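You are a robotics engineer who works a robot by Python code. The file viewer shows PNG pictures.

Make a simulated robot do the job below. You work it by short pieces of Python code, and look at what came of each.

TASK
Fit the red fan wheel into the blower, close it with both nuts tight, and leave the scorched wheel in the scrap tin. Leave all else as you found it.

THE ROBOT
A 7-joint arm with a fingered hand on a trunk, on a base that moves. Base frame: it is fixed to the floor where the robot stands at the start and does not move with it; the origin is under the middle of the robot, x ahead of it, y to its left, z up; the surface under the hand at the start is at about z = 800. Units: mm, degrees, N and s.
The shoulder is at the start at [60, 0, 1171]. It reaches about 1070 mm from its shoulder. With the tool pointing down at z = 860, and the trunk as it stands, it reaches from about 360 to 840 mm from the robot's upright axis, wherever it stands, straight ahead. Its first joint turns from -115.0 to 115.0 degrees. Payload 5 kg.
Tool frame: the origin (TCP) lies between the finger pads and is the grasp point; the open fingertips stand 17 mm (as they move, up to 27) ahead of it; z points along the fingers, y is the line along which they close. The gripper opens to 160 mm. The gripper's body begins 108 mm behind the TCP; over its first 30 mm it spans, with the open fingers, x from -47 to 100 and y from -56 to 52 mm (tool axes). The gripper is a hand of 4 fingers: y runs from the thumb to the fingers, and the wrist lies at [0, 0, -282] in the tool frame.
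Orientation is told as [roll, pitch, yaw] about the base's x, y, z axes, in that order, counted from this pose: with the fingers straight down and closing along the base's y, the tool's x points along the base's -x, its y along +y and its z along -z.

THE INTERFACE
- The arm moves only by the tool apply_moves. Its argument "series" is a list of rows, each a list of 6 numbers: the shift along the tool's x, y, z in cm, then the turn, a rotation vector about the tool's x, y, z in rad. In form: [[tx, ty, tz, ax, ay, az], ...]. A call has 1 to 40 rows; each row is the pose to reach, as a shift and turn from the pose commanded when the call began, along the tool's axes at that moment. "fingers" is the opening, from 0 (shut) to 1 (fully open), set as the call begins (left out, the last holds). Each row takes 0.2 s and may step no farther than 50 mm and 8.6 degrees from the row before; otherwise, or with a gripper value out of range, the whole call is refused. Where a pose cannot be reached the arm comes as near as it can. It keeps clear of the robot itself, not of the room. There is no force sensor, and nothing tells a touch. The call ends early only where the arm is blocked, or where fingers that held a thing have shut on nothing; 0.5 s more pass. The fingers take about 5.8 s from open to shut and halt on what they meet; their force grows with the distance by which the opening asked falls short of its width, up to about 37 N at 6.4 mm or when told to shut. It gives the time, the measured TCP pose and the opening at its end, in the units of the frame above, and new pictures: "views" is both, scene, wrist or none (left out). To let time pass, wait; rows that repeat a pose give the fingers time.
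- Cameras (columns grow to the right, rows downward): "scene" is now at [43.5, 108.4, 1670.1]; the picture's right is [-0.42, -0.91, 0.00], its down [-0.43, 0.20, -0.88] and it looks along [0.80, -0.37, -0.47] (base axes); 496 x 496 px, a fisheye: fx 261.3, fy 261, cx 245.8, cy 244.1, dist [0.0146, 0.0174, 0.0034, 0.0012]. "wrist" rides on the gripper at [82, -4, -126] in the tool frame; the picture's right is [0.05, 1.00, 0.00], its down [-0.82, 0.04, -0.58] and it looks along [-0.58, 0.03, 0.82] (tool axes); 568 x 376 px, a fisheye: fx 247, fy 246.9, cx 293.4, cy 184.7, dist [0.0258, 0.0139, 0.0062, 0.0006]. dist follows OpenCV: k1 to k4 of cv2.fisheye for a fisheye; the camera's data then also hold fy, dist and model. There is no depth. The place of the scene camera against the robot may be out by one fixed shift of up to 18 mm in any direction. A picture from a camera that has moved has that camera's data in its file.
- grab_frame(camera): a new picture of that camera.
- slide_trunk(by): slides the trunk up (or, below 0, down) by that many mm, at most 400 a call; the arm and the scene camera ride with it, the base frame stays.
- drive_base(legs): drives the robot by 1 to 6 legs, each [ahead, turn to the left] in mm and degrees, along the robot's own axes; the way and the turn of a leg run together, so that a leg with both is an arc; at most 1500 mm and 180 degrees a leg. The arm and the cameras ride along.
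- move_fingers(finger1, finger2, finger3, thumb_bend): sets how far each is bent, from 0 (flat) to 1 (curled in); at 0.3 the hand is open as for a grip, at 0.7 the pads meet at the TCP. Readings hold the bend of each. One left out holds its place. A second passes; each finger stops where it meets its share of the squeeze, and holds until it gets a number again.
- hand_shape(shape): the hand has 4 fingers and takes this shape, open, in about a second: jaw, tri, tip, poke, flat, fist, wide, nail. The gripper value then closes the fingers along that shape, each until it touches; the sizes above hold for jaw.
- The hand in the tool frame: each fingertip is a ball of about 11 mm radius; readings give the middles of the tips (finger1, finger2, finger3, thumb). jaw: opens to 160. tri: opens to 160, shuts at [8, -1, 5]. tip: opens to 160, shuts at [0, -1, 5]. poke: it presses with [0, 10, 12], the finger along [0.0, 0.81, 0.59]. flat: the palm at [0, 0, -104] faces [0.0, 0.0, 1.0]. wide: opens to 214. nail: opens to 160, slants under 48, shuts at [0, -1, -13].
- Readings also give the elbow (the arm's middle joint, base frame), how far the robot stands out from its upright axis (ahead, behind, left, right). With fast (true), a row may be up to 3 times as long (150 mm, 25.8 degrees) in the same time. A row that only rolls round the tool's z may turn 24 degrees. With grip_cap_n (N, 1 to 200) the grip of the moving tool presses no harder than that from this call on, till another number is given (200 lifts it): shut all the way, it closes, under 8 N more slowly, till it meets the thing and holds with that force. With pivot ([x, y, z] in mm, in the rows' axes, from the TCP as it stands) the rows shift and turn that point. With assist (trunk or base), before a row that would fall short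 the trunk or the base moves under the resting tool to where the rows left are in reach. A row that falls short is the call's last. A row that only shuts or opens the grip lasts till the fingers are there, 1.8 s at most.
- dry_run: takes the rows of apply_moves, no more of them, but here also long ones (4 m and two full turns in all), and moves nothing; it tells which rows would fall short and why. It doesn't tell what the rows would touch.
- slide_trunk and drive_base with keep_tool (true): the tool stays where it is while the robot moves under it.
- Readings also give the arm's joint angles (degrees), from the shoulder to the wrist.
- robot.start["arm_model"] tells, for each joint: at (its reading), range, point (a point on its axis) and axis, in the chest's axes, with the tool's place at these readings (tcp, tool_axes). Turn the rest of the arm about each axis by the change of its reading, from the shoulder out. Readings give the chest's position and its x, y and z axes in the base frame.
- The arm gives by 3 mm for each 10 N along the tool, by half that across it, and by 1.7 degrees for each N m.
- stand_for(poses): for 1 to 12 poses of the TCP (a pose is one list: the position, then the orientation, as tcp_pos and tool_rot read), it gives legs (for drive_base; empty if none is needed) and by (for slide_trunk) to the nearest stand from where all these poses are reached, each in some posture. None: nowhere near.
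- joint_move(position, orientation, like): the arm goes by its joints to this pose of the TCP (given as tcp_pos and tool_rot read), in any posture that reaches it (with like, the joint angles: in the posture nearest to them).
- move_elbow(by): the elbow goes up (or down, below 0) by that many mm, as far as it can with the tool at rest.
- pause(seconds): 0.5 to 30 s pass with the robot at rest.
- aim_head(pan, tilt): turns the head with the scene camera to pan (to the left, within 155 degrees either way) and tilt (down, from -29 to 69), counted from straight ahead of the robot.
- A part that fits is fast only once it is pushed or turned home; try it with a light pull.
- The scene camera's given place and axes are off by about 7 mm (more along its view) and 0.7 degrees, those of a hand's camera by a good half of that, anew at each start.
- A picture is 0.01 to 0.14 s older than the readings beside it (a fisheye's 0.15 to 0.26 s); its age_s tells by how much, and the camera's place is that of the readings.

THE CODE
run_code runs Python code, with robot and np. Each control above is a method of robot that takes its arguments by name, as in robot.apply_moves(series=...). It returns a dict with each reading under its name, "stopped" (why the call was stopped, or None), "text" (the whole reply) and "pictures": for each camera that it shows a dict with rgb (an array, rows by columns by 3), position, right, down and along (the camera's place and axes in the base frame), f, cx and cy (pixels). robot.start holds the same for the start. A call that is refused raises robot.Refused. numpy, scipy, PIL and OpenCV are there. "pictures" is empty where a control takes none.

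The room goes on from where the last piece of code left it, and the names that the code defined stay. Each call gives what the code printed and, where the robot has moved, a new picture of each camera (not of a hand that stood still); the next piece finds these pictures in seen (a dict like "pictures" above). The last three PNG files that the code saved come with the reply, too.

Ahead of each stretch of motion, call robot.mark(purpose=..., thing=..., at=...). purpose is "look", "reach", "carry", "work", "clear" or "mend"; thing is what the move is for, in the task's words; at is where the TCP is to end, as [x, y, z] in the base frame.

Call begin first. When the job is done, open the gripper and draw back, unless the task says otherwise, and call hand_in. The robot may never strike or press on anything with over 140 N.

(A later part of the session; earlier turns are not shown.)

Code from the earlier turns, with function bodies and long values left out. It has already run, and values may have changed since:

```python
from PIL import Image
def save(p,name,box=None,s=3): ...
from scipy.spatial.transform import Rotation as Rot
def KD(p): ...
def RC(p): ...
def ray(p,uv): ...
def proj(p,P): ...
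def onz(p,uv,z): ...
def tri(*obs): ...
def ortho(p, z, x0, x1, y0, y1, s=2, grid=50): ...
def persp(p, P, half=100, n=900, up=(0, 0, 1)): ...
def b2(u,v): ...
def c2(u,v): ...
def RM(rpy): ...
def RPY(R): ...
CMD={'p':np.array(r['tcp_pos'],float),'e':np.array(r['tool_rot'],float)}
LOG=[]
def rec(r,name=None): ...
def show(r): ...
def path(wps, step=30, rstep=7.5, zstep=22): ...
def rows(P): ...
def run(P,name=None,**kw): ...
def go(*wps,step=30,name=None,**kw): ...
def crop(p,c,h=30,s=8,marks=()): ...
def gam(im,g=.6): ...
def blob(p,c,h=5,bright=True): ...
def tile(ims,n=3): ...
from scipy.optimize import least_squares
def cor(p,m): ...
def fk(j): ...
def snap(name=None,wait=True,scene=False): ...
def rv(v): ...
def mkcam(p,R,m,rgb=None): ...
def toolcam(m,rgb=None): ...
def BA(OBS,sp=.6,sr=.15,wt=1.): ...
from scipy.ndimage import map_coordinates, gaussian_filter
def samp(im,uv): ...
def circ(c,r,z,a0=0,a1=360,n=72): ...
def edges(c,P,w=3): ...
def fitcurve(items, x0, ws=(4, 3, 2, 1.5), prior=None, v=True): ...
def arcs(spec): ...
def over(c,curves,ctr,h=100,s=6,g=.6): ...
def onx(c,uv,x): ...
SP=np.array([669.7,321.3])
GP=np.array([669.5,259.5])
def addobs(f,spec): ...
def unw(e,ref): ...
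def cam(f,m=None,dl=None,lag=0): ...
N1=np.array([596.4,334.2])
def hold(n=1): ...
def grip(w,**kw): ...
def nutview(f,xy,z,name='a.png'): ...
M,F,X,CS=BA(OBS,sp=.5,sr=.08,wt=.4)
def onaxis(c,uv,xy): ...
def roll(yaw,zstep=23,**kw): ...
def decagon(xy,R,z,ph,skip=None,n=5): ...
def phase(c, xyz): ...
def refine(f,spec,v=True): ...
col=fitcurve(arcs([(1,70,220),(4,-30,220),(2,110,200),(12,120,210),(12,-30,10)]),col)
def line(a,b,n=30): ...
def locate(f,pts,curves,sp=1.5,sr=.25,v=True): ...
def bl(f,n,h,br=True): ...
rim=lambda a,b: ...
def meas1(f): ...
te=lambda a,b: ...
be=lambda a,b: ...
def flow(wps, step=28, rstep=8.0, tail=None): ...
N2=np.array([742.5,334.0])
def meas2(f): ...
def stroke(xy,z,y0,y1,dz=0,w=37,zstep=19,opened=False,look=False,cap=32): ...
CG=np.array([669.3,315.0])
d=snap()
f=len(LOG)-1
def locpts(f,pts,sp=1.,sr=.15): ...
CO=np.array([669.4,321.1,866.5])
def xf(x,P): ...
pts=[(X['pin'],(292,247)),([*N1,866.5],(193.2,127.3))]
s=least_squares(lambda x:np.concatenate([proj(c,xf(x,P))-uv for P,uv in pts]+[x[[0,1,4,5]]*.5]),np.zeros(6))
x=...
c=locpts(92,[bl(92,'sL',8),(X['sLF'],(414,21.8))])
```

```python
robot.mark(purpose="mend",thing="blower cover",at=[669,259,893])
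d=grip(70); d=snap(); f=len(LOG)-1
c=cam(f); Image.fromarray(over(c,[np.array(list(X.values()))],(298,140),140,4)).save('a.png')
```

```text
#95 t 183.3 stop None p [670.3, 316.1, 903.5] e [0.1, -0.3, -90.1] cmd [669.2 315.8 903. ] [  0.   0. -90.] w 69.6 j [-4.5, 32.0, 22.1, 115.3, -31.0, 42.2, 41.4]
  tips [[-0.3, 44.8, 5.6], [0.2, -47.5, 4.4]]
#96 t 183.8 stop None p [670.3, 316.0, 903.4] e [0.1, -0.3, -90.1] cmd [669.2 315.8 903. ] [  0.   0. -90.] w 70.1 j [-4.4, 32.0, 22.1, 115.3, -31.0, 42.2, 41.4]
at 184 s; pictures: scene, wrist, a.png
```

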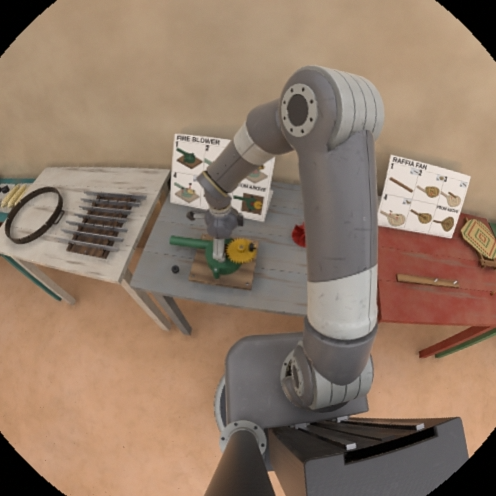

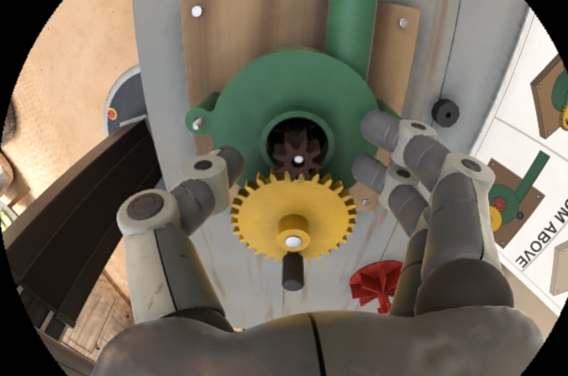

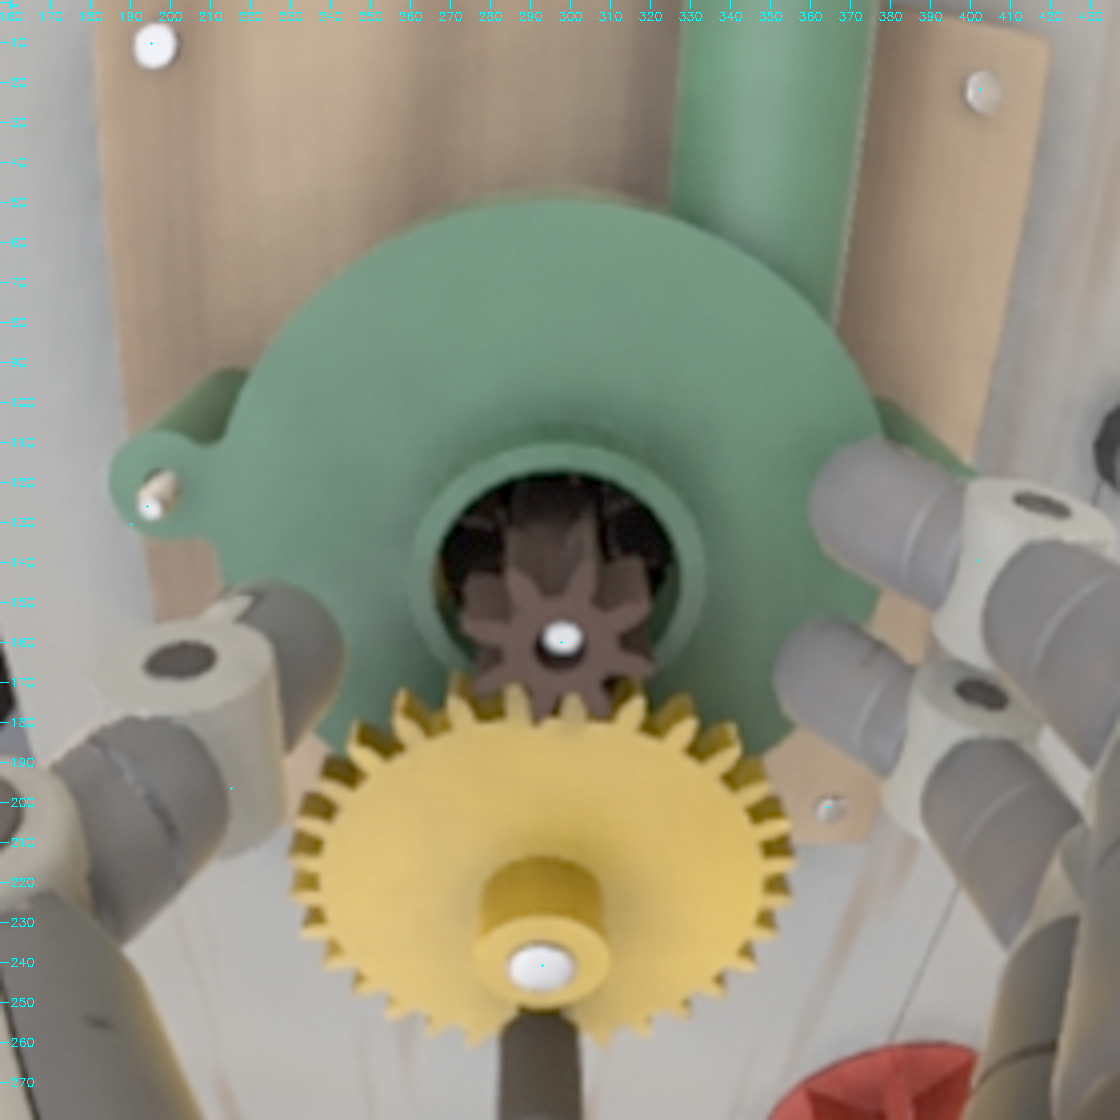

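```python
r=robot.hand_shape(shape='jaw'); print(r['fingertips'])
robot.mark(purpose="reach",thing="blower cover",at=[669,259,892])
GG=np.array([669.3,259.5])
d=run(flow([([669.3,275,902],[0,0,-90],12),([*GG,891.5],[0,0,-90],5)]),fingers=118/160)
d=snap(); f=len(LOG)-1; print(d['tips'])
c=cam(f); print('tips',c['tp']+d['tips']@c['tR'].T); Image.fromarray(over(c,[np.array(list(X.values())),circ(GP,50.5,893)],(298,140),140,4)).save('a.png')
```

```text
[[29.6, 88.2, 6.7], [0.1, 88.6, 7.3], [-30.2, 91.4, 6.0], [0.6, -87.8, 6.5]]
#97 t 186.8 stop None p [667.5, 259.0, 894.1] e [0.0, -0.3, -90.1] cmd [669.3 259.5 891.5] [  0.   0. -90.] w 116.2 j [2.5, 30.2, 22.6, 121.3, -31.2, 37.6, 38.5]
#98 t 187.3 stop None p [667.6, 259.2, 894.6] e [0.1, -0.3, -90.1] cmd [669.3 259.5 891.5] [  0.   0. -90.] w 116.2 j [2.5, 30.1, 22.7, 121.2, -31.2, 37.7, 38.5]
[[ 29.8  69.9   7.3]
 [ -0.5  70.2   5. ]
 [-30.1  70.1   5.6]
 [ -1.2 -70.8   3.6]]
tips [[737.56 288.84 887.27]
 [737.81 258.55 889.73]
 [737.66 228.95 889.28]
 [596.8  258.1  890.88]]
at 187 s; pictures: scene, wrist, a.png
```

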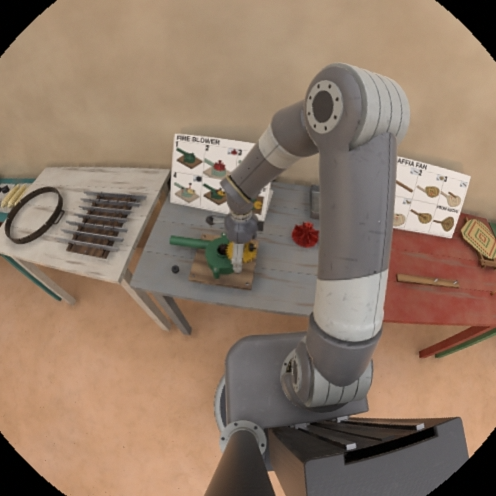

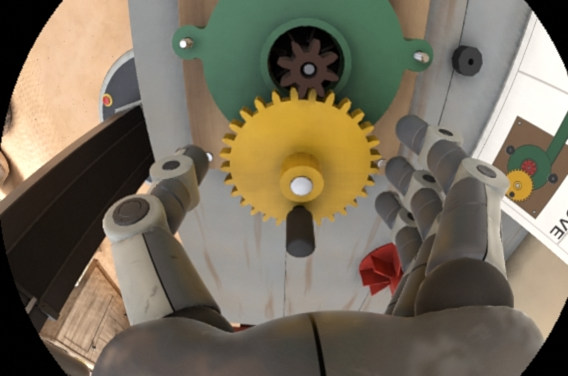

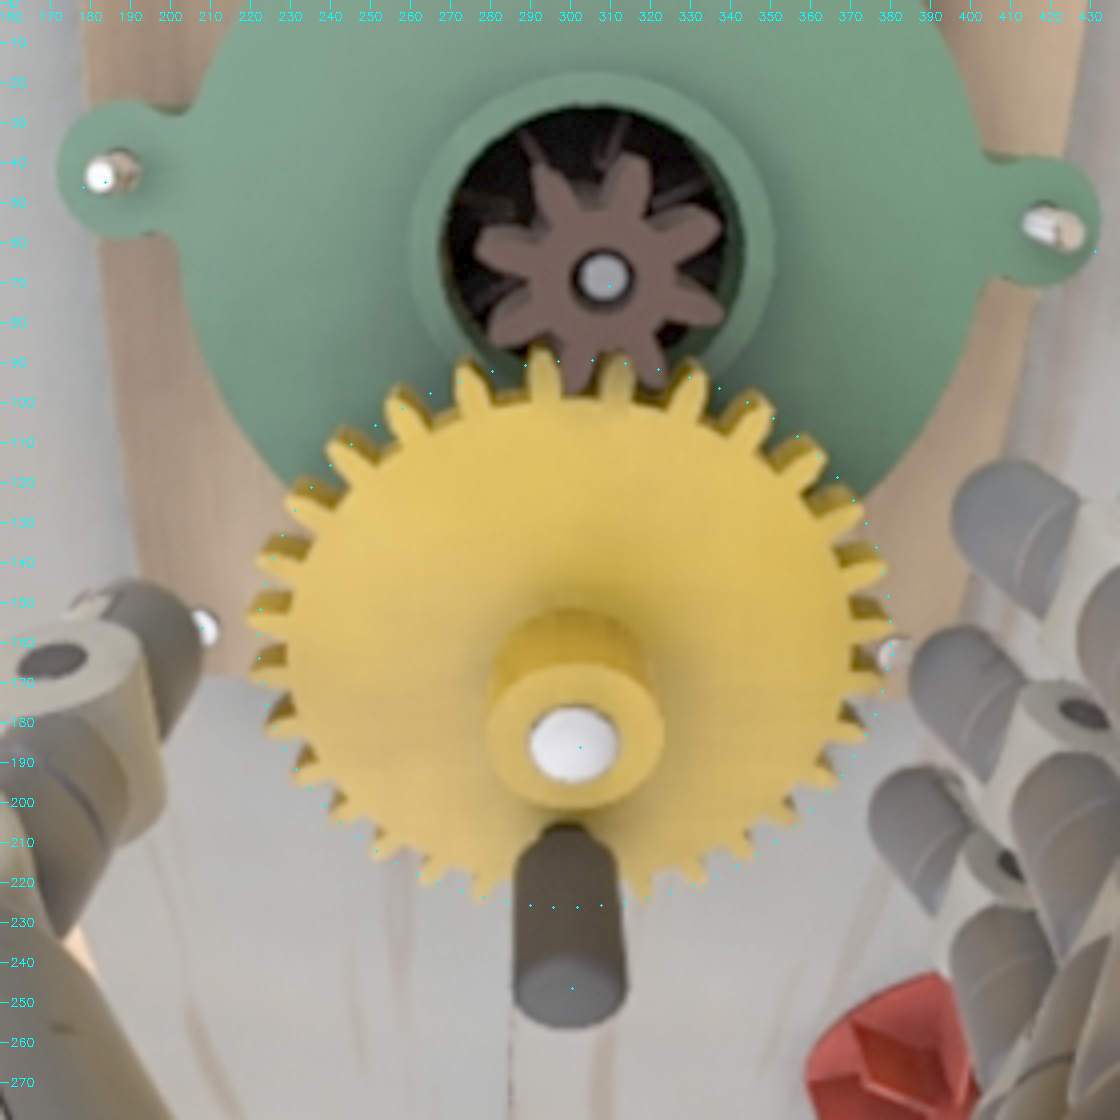

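```python
X['st2']=np.array([742.7,333.6,876.4])
c=locpts(98,[(X['pin'],(301,185.5)),(X['st1'],(182.3,43.5)),(X['st2'],(424.5,57.3)),(X['crank'],(300,247.5)),(X['sR'],(207.5,156.3)),(X['sRF'],(381,163)),(X['sp'],(308.3,69))]); print(c['tp'])
d=go(([669.3,259.5,888.5],[0,0,-90]),fingers=100/160)
d=grip(0,grip_cap_n=30)
d=snap(); f=len(LOG)-1; print(d['tips']); FC0=f
c=cam(f); print('tips',c['tp']+d['tips']@c['tR'].T); Image.fromarray(over(c,[np.array(list(X.values())),circ(GP,50.5,893)],(298,140),140,4)).save('a.png')
```

```text
loc 98 [ 0.68 -1.21 -0.92  0.21  0.12 -0.13] 10.9
[668.28 257.99 893.68]
#99 t 188.0 stop None p [668.1, 258.7, 890.4] e [0.1, -0.3, -90.1] cmd [669.3 259.5 888.5] [  0.   0. -90.] w 107.9 j [2.3, 30.5, 22.4, 121.2, -31.3, 37.3, 38.8]
#100 t 189.7 stop None p [668.2, 259.4, 889.5] e [-0.1, -0.1, -90.2] cmd [669.3 259.5 888.5] [  0.   0. -90.] w 82.1 j [2.5, 30.7, 22.6, 121.2, -31.1, 37.1, 38.7]
  tips [[0.4, 56.4, 6.0], [-0.1, -56.4, 4.5]]
#101 t 190.2 stop None p [668.0, 259.7, 888.8] e [0.0, 0.3, -90.3] cmd [669.3 259.5 888.5] [  0.   0. -90.] w 79.5 j [2.6, 30.6, 22.7, 121.3, -30.9, 36.8, 38.7]
[[ 30.3  46.1   4.4]
 [  0.3  53.9   6.2]
 [-29.8  43.8   5.8]
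 [ -0.1 -56.4   4.5]]
tips [[714.26 289.78 884.56]
 [721.9  259.75 882.6 ]
 [711.64 229.7  882.84]
 [611.6  259.92 884.3 ]]
at 190 s; pictures: scene, wrist, a.png
```

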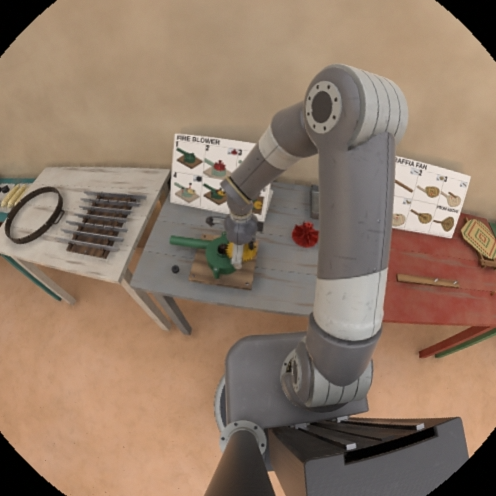

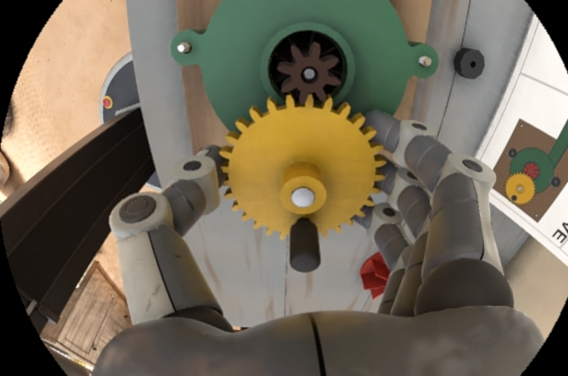

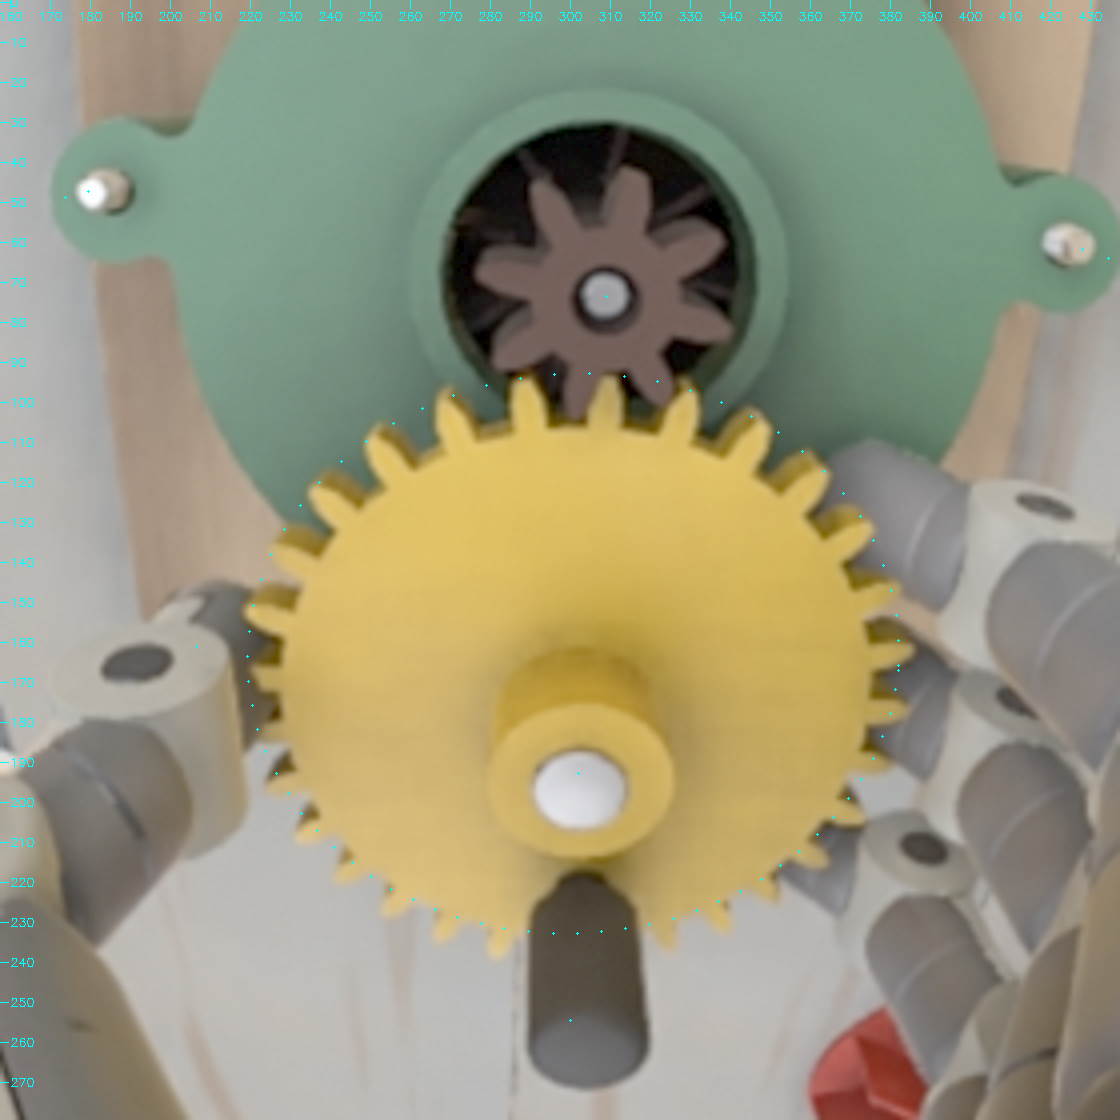

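```python
print(LOG[101]['r']['bend'])
d=snap(); print(d['tips'],d['r']['bend']); print(blob(LOG[101]['W'],(302,197),16),blob(d['W'],(302,197),16))
```

```text
[0.53, 0.48, 0.53, 0.49]
#102 t 190.7 stop None p [667.9, 259.7, 888.9] e [0.0, 0.4, -90.1] cmd [669.3 259.5 888.5] [  0.   0. -90.] w 79.4 j [2.8, 30.6, 22.8, 121.4, -30.8, 36.7, 38.6]
[[ 30.3  46.1   4.4]
 [  0.3  53.9   6.2]
 [-29.8  43.8   5.8]
 [ -0.1 -56.4   4.5]] [0.53, 0.48, 0.53, 0.49]
[302.03 197.51] [302.84 197.34]
at 191 s; pictures: scene, wrist
```

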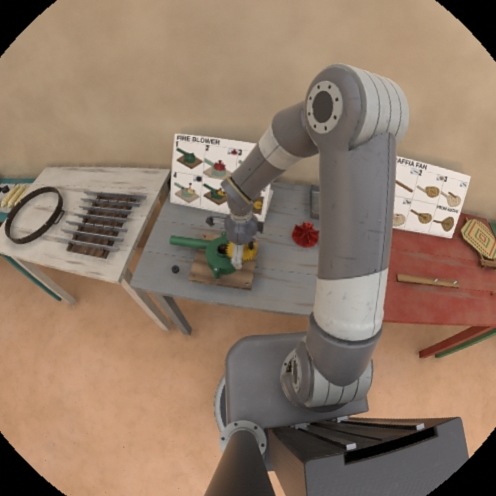

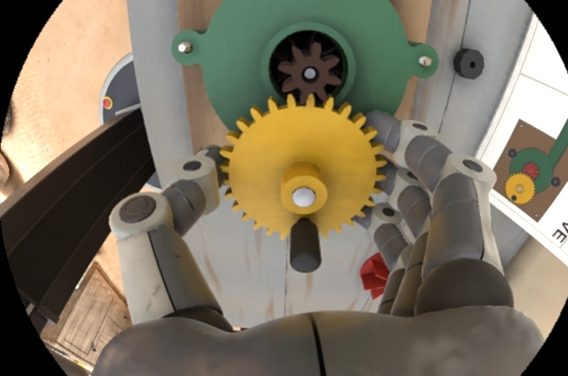

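```python
L1=np.array([596.33,334.17]); L2=np.array([742.7,333.6])
def coverfit(c,x0,pinuv=None,v=True,ws=(6,4,2.5,1.5)):
    if pinuv is None:
        pinuv=blob(c,proj(c,xf(x0,X['pin'])),16)
    its=[(c,lambda x:xf(x,rim(186,232))),(c,lambda x:xf(x,rim(-35,-6))),(c,lambda x:xf(x,rim(24,34))),(c,lambda x:xf(x,rim(148,156))),(c,lambda x:xf(x,circ(col[:2],col[2],col[3],-25,205,50))),(c,lambda x:xf(x,circ(L1,LR,866.5,100,270,25))),(c,lambda x:xf(x,circ(L2,LR,866.5,-90,80,25)))]
    return fitcurve(its,x0,ws=ws,prior=lambda x:np.concatenate([proj(c,xf(x,X['pin']))-pinuv]*12),v=v)
c=CS[98]
print(fitcurve([(c,lambda x:circ(x[:2],x[2],866.5,100,270,25))],[*L1,11]),fitcurve([(c,lambda x:circ(x[:2],x[2],866.5,-90,80,25))],[*L2,11]))
LR=11.1
coverfit(CS[98],np.zeros(6)); xc=coverfit(cam(102),np.array([0,0,4,0,0,0.]))
robot.mark(purpose="carry",thing="blower cover",at=[669,259,935])
d=go(([669.3,259.5,903],[0,0,-90],3),([669.3,259.5,935],[0,0,-90],7))
d=snap(); f=len(LOG)-1; print(d['tips']); FC1=f
c=cam(f); xc=coverfit(c,xc+np.r_[d['p']-LOG[102]['p'],0,0,0])
def covcurves(x): return [xf(x,rim(0,360)),xf(x,circ(col[:2],col[2],col[3])),xf(x,circ(L1,LR,866.5,n=30)),xf(x,circ(L2,LR,866.5,n=30)),xf(x,X['pin'][None])]
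Image.fromarray(over(c,covcurves(xc),(298,140),150,4)).save('a.png')
```

```text
[595.9  334.48  11.01] med 0.02 25
[742.67 334.21  11.03] med 0.1 25
[595.9  334.48  11.01] [742.67 334.21  11.03]
[-0.02  0.5   0.76 -0.11  0.35  0.02] med 0.2 238
[ 0.87 -0.58  2.61 -3.03 -0.16  0.23] med 0.2 227
#103 t 193.3 stop None p [667.5, 261.9, 931.4] e [0.0, -0.1, -89.7] cmd [669.3 259.5 935. ] [  0.   0. -90.] w 74.5 j [4.4, 25.5, 25.1, 120.6, -28.9, 43.4, 33.6]
#104 t 193.8 stop None p [667.6, 261.8, 931.3] e [-0.1, -0.1, -89.7] cmd [669.3 259.5 935. ] [  0.   0. -90.] w 74.5 j [4.4, 25.5, 25.1, 120.6, -28.9, 43.5, 33.6]
[[ 30.1  48.6   7.3]
 [  0.2  51.8   6.1]
 [-30.4  35.9   5.7]
 [  0.1 -52.2   3.9]]
[ 1.29 -0.95 40.65 -5.19 -1.22  0.8 ] med 0.47 112
at 194 s; pictures: scene, wrist, a.png
```

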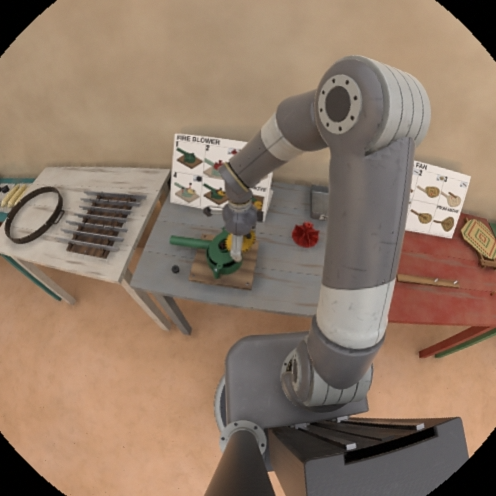

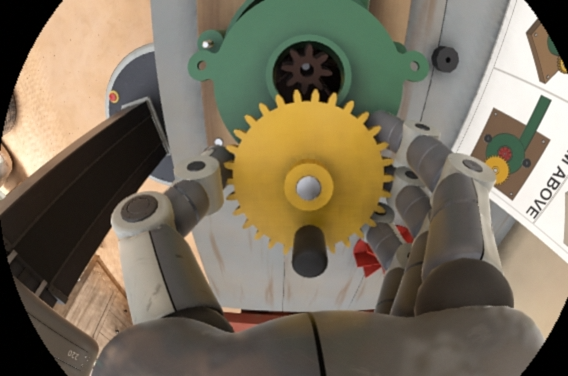

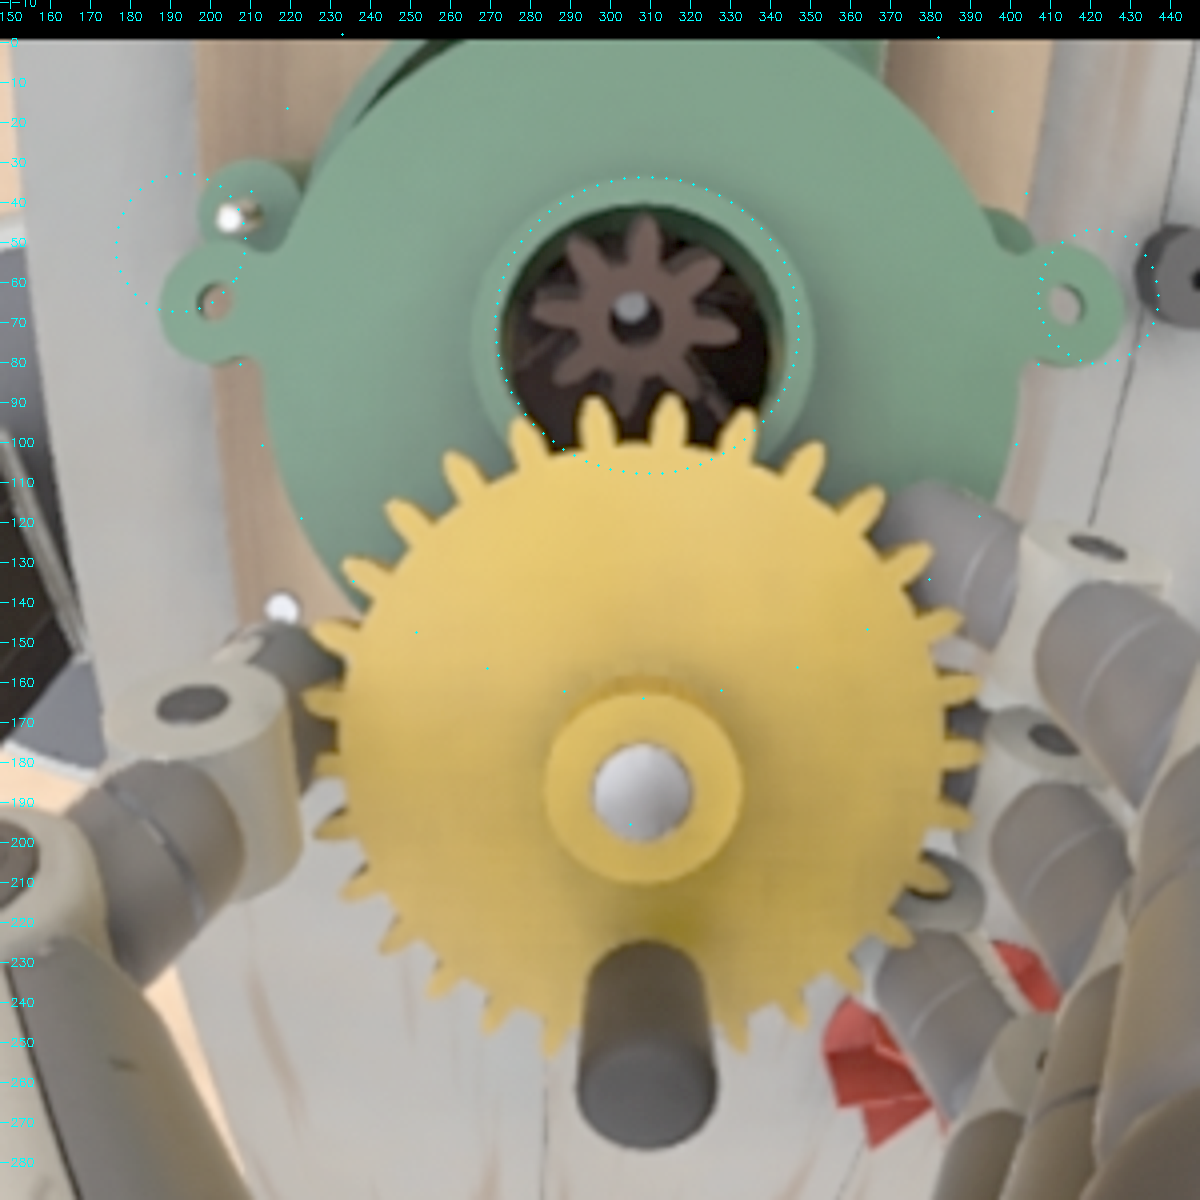

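```python
c=locpts(104,[(X['st1'],(204.7,44)),(X['sR'],(218,141.7))]); print(c['tp'])
def coverpts(c,pts,x0):
    s=least_squares(lambda x:np.concatenate([proj(c,xf(x,P))-uv for P,uv in pts]),x0); print(s.x,s.fun.round(1)); return s.x
xc=coverpts(c,[(X['pin'],(308,187.7)),([*L1,866.5],(201,65)),([*L2,866.5],(414,65.5)),([*col[:2],col[3]],(308,74))],np.array([0,0,30,-20,0,0.]))
xc=coverfit(c,xc,pinuv=np.array((308,187.7)),ws=(3,2,1.5))
print('collar top +y inner',xf(xc,[col[0],col[1]+21.3,879.5]),'far rim bottom',xf(xc,[669.4,385,862.5]),'gear centre',xf(xc,[*GP,889]),'lugs',xf(xc,[*L1,862.5]),xf(xc,[*L2,862.5]))
print('pinion top',onaxis(c,(306.2,68.7),SP),'spindle top',onaxis(c,(304.8,66),SP))
print('pinion size',fitcurve([(c,lambda x:circ(x[:2],x[2],899))],[*onz(c,(306.2,68.7),899)[:2],4.3],ws=(1.5,1.5)))
for uv in [(280,67),(332,72.5),(309,43.5),(285.5,85),(290,48)]: print(np.linalg.norm((onz(c,uv,899)-onz(c,(306.2,68.7),899))[:2]),end=' ')
c98=CS[98]; print()
for uv in [(276,62),(338,79),(337,55.5),(280,83)]: print(np.linalg.norm((onz(c98,uv,899)-onz(c98,(308.3,69),899))[:2]),end=' ')
print('tips',c['tp']+LOG[104]['tips']@c['tR'].T, LOG[104]['r']['bend'])
Image.fromarray(over(c,covcurves(xc)+[circ(SP,16.5,899)],(305,80),75,7)).save('a.png')
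save(robot.grab_frame(camera='scene')['pictures']['scene'],'b.png',(185,205,275,295),s=9)
```

```text
loc 104 [ 0.16  0.1   0.68 -0.05  0.02 -0.01] 0.6
[667.76 261.9  931.98]
[  1.77  -7.52  32.15 -20.47  -3.44   3.71] [ 0.2 -0.   0.1 -0.1  0.2  0.1 -0.5  0.1]
[  1.9   -7.51  32.24 -20.55  -3.56   3.63] med 0.12 207
collar top +y inner [669.03 337.78 903.45] far rim bottom [668.33 371.91 872.48] gear centre [672.92 263.88 941.48] lugs [598.14 319.08 886.78] [743.96 329.23 894.23]
pinion top [669.05 321.03 909.99] spindle top [668.8  320.93 897.96]
[669.92 318.83   4.31] med 0.16 65
pinion size [669.92 318.83   4.31]
16.785662786265974 16.91855200965599 16.50212037455214 17.297140410174883 16.951133021228994 
16.149419890251032 15.75974021994513 15.64651338732397 15.734672278794417 tips [[716.19 292.22 924.5 ]
 [719.54 262.34 925.77]
 [703.8  231.66 926.29]
 [615.55 261.72 928.19]] [0.51, 0.49, 0.57, 0.5]
at 194 s; pictures: a.png, b.png
```

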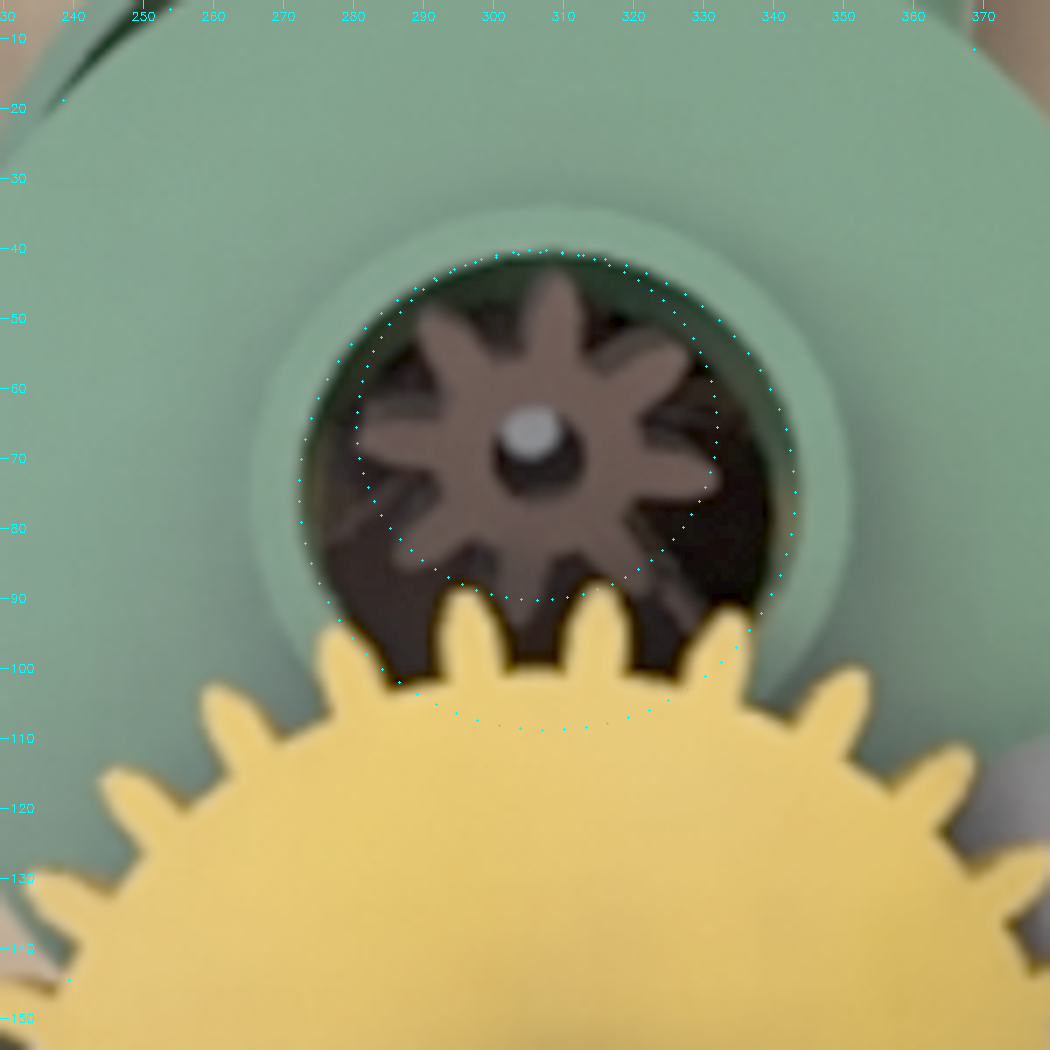

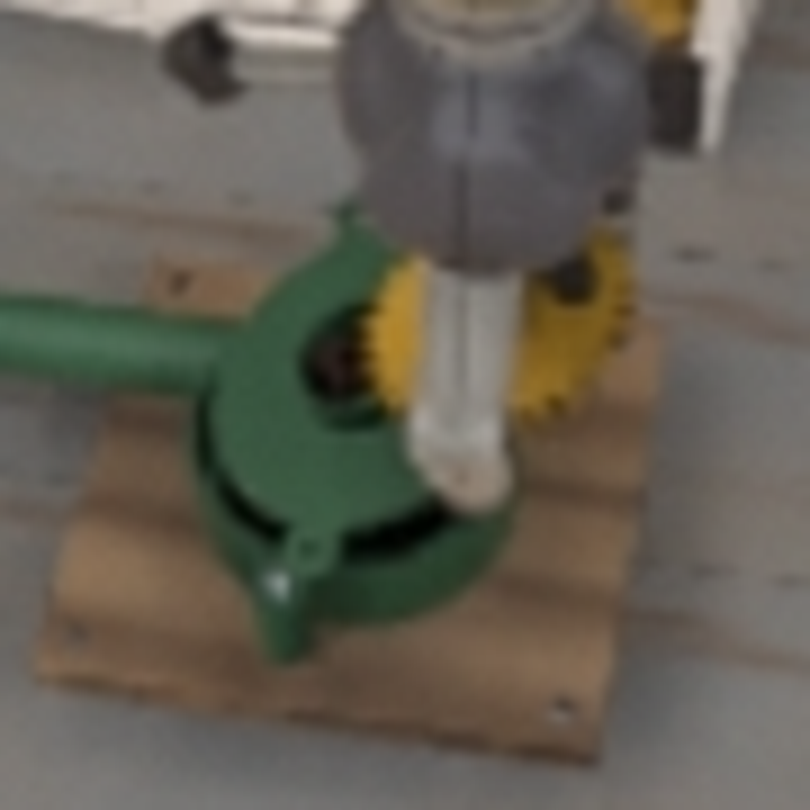

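```python
def handfor(c,x,xt):
    # hand pose that puts the cover (now at x) at xt
    Rd=rv(xt[3:6])@rv(x[3:6]).T
    p=Rd@(c['tp']-CO-x[:3])+CO+xt[:3]; return p,unw(RPY(Rd@c['tR']),CMD['e'])
xt=np.array([0,0,31,0,0,2.])
P=[handfor(c,xc,xc+(xt-xc)*t) for t in np.linspace(0,1,10)[1:]]
print(P[0],P[-1]); print(robot.dry_run(series=rows(P))['text'])
robot.mark(purpose="mend",thing="blower cover",at=P[-1][0].round().tolist())
d=run(P); d=snap(); f=len(LOG)-1; print(d['tips'])
c=cam(f); xc=coverfit(c,xt)
Image.fromarray(over(c,covcurves(xc),(298,140),150,4)).save('a.png')
```

```text
(array([667.62, 261.46, 929.79]), array([ -0.55,   2.13, -89.9 ])) (array([665.84, 261.1 , 910.8 ]), array([ -4.42,  20.27, -92.15]))
every row is in reach
fingertips at the last pose, as now bent (base frame): [[715.0, 290.0, 911.0], [717.0, 262.0, 902.0], [700.0, 233.0, 894.0], [614.0, 262.0, 911.0]]
#105 t 196.1 stop None p [666.3, 259.8, 910.5] e [-4.5, 20.0, -92.4] cmd [665.8 261.1 910.8] [ -4.4  20.3 -92.1] w 72.0 j [30.9, 32.8, 40.8, 125.5, -8.4, 30.2, 11.5]
#106 t 196.6 stop None p [665.5, 260.1, 912.0] e [-4.5, 20.0, -92.4] cmd [665.8 261.1 910.8] [ -4.4  20.3 -92.1] w 71.9 j [31.0, 32.7, 40.9, 125.5, -8.4, 30.3, 11.4]
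[[ 29.6  50.3   6.7]
 [  0.   49.3   6.2]
 [-30.   32.3   5.3]
 [  0.1 -51.3   3. ]]
[-1.87 -4.54 27.97 -8.46 -1.06  4.83] med 0.17 207
at 197 s; pictures: scene, wrist, a.png
```

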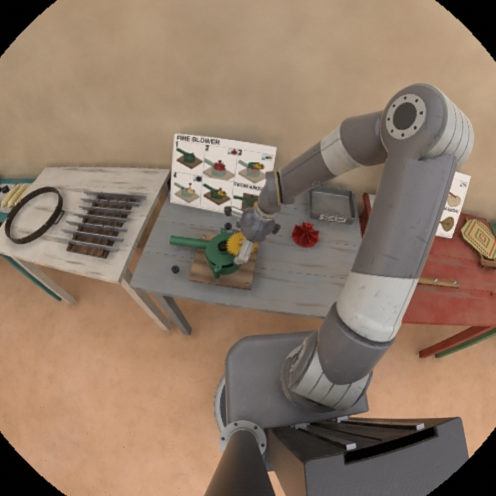

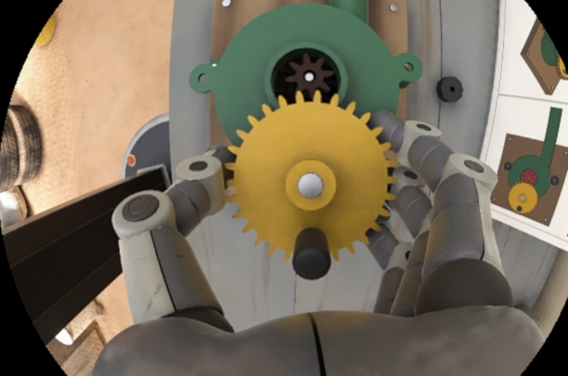

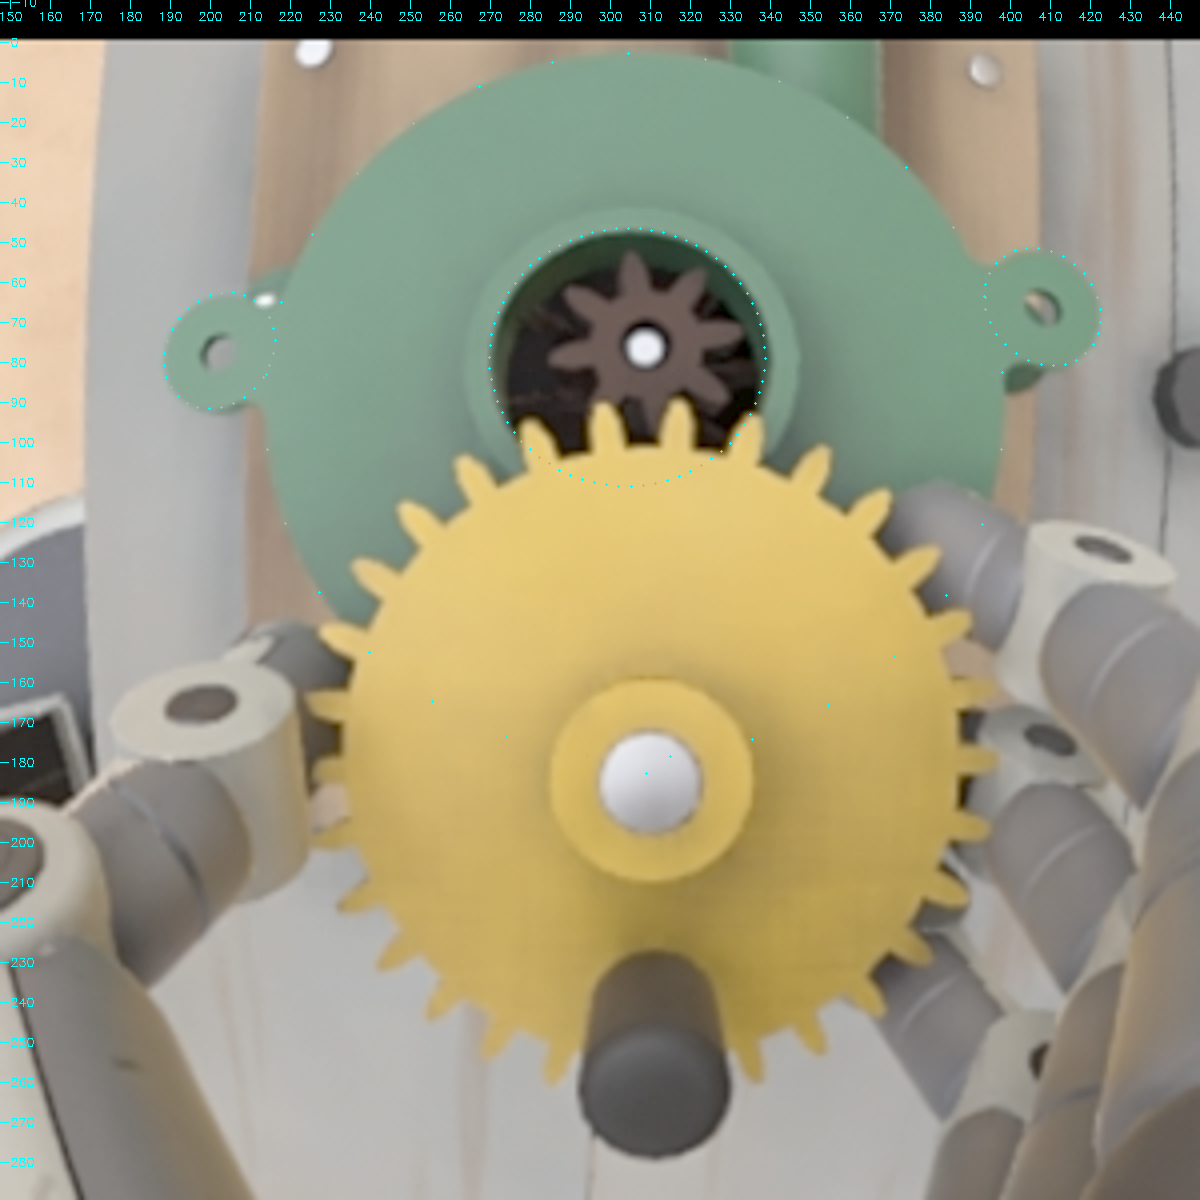

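```python
def inhand(c,x):
    R=c['tR'].T@rv(x[3:6])@RM([0,0,-90]); return c['tR'].T@(xf(x,[*GP,889])-c['tp']), np.degrees(Rot.from_matrix(R).as_rotvec())
print(inhand(c,xc))
d=snap(); f=len(LOG)-1; print(d['tips'],d['r']['bend'])
c=cam(f); xc=coverfit(c,xc); print(inhand(c,xc))
```

```text
(array([  4.09,   5.63, -13.7 ]), array([ -4.37, -28.69,  -6.28]))
#107 t 197.1 stop None p [665.5, 260.1, 912.0] e [-4.5, 20.0, -92.4] cmd [665.8 261.1 910.8] [ -4.4  20.3 -92.1] w 71.9 j [30.9, 32.7, 40.9, 125.5, -8.4, 30.4, 11.4]
[[ 29.6  50.3   6.7]
 [  0.   49.3   6.2]
 [-30.   32.3   5.3]
 [  0.1 -51.3   3. ]] [0.5, 0.5, 0.6, 0.5]
[-1.89 -4.54 27.94 -8.5  -1.08  4.84] med 0.16 205
(array([  4.12,   5.61, -13.7 ]), array([ -4.39, -28.72,  -6.29]))
at 197 s; pictures: scene, wrist
```

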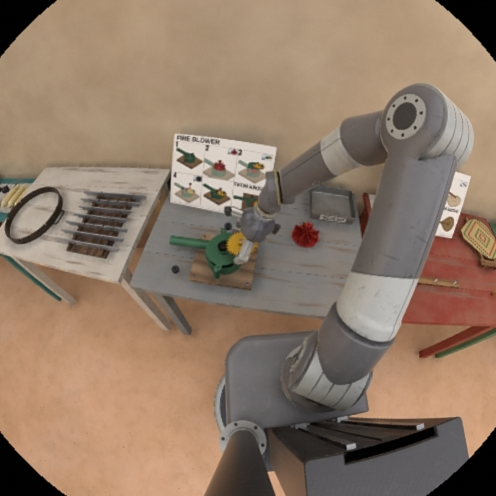

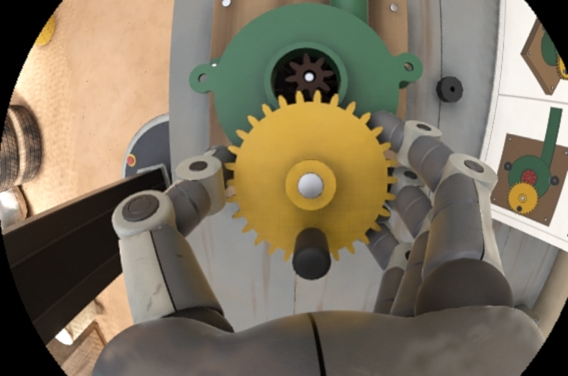

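```python
locpts(89,[bl(89,'sL',7),(X['sLF'],(394.5,18.7)),(X['pin'],(294.2,217.8)),(X['st1'],(205,112)),(X['sp'],(298.7,141))])
locpts(96,[bl(96,'sL',8),(X['sLF'],(403.3,22.5)),(X['pin'],(293,241.3)),(X['st1'],(195,126.3)),(X['sp'],(297.7,161)),(X['sRF'],(365.3,201.5))])
from scipy.signal import find_peaks
def teeth(c,ctr,r0,r1):
    im=c['rgb'].astype(float); Y=(im[...,0]-im[...,2])/(im[...,0]+im[...,2]+20)
    a=np.radians(np.arange(0,360,.5)); rr=np.arange(r0,r1,.2)
    U=ctr[0]+rr[None]*np.cos(a)[:,None]; V=ctr[1]+rr[None]*np.sin(a)[:,None]
    m=(map_coordinates(Y,[V,U],order=1)>.36)&(map_coordinates(im[...,1]/(im[...,0]+1),[V,U],order=1)>.6)
    R=rr[np.argmin(m,1)]; R=gaussian_filter(R,1,mode='wrap'); pk,_=find_peaks(R,prominence=4)
    return np.stack([ctr[0]+R[pk]*np.cos(a[pk]),ctr[1]+R[pk]*np.sin(a[pk])],1)
TT={f:teeth(CS[f],proj(CS[f],[*GP,893]),28,125) for f in (1,4,89,96,98)}
def rs(x):
    o=[]
    for f,T in TT.items():
        Q=np.array([onz(CS[f],t,x[3]) for t in T]); v=Q[:,:2]-x[:2]; away=((Q[:,:2]-CS[f]['position'][:2])*v).sum(1)>0
        o.append((np.linalg.norm(v,axis=1)-x[2])*away)
    return np.concatenate(o)
s=least_squares(rs,[*GP,50.5,893],loss='cauchy',f_scale=.5); gear=s.x; print('gear',gear,{f:len(T) for f,T in TT.items()})
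hub=fitcurve(arcs([(f,0,360) for f in (4,89,96,98)]),[669.3,259.4,12.3,908],ws=(3,2,1.5))
def coverfit2(c,x0,pinuv,ws=(4,2.5,1.5)):
    T=teeth(c,proj(c,xf(x0,[*gear[:2],gear[3]])),35,125)
    def pr(x):
        n=rv(x[3:6])[:,2]; g=xf(x,[*gear[:2],gear[3]]); D=np.array([ray(c,t) for t in T]); Q=c['position']+D*(((g-c['position'])@n)/(D@n))[:,None]
        return np.concatenate([proj(c,xf(x,X['pin']))-pinuv]*12+[(np.linalg.norm(Q-g,axis=1)-gear[2])*1.5*(((Q-g)*D).sum(1)>0)]*3)
    its=[(c,lambda x:xf(x,rim(186,225))),(c,lambda x:xf(x,rim(-25,-6))),(c,lambda x:xf(x,rim(24,156))),(c,lambda x:xf(x,circ(col[:2],col[2],col[3],-25,205,50))),(c,lambda x:xf(x,circ(L1,LR,866.5,100,270,25))),(c,lambda x:xf(x,circ(L2,LR,866.5,-90,80,25))),(c,lambda x:xf(x,circ(hub[:2],hub[2],hub[3],n=30)))]
    return fitcurve(its,x0,ws=ws,prior=pr)
for f,x0,pu in [(98,np.zeros(6),(301,185.5)),(102,[.87,-.58,2.6,-3,0,0],(303,196.8)),(104,[1.9,-7.5,32.2,-20.5,-3.5,3.6],(308,187.7)),(107,xc,(310,185))]:
    c=CS.get(f) or cam(f); x=coverfit2(c,np.array(x0,float),np.array(pu)); print('  ',f,inhand(c,x))
xc=x
Image.fromarray(over(c,covcurves(xc)+[xf(xc,circ(gear[:2],gear[2],gear[3]))],(298,140),150,4)).save('a.png')
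print('pinion',onz(c,(308.7,76),898.8),'collar bottom',xf(xc,[col[0],col[1]+21.3,862.5]),xf(xc,[col[0],col[1],862.5]))
```

```text
loc 89 [ 0.32 -0.27 -0.23 -0.07  0.14 -0.03] 2.6
loc 96 [-0.    0.51  0.07 -0.04  0.32 -0.03] 4.0
gear [669.14 262.01  49.94 894.07] {1: 7, 4: 18, 89: 6, 96: 9, 98: 25}
[669.24 259.57  12.55 910.08] med 0.2 156
[-0.17  0.41  0.59  0.19 -0.05  0.04] med 0.19 296
   98 (array([1.86, 1.08, 4.28]), array([-0.07,  0.27, -0.27]))
[ 0.65 -0.7   2.48 -2.67 -0.67  0.22] med 0.14 290
   102 (array([ 0.26,  2.2 , -5.43]), array([-0.68, -3.07, -0.32]))
[  1.94  -7.58  32.26 -20.38  -3.59   3.71] med 0.26 301
   104 (array([ 1.74,  5.26, -9.39]), array([ -3.66, -20.24,  -3.4 ]))
[-1.57 -5.19 27.89 -7.26 -0.71  4.81] med 0.3 312
   107 (array([  2.45,   6.23, -12.95]), array([ -4.  , -27.49,  -6.24]))
pinion [669.74 320.91 898.8 ] collar bottom [665.89 336.2  887.75] [667.66 315.15 890.45]
at 197 s; pictures: a.png
```

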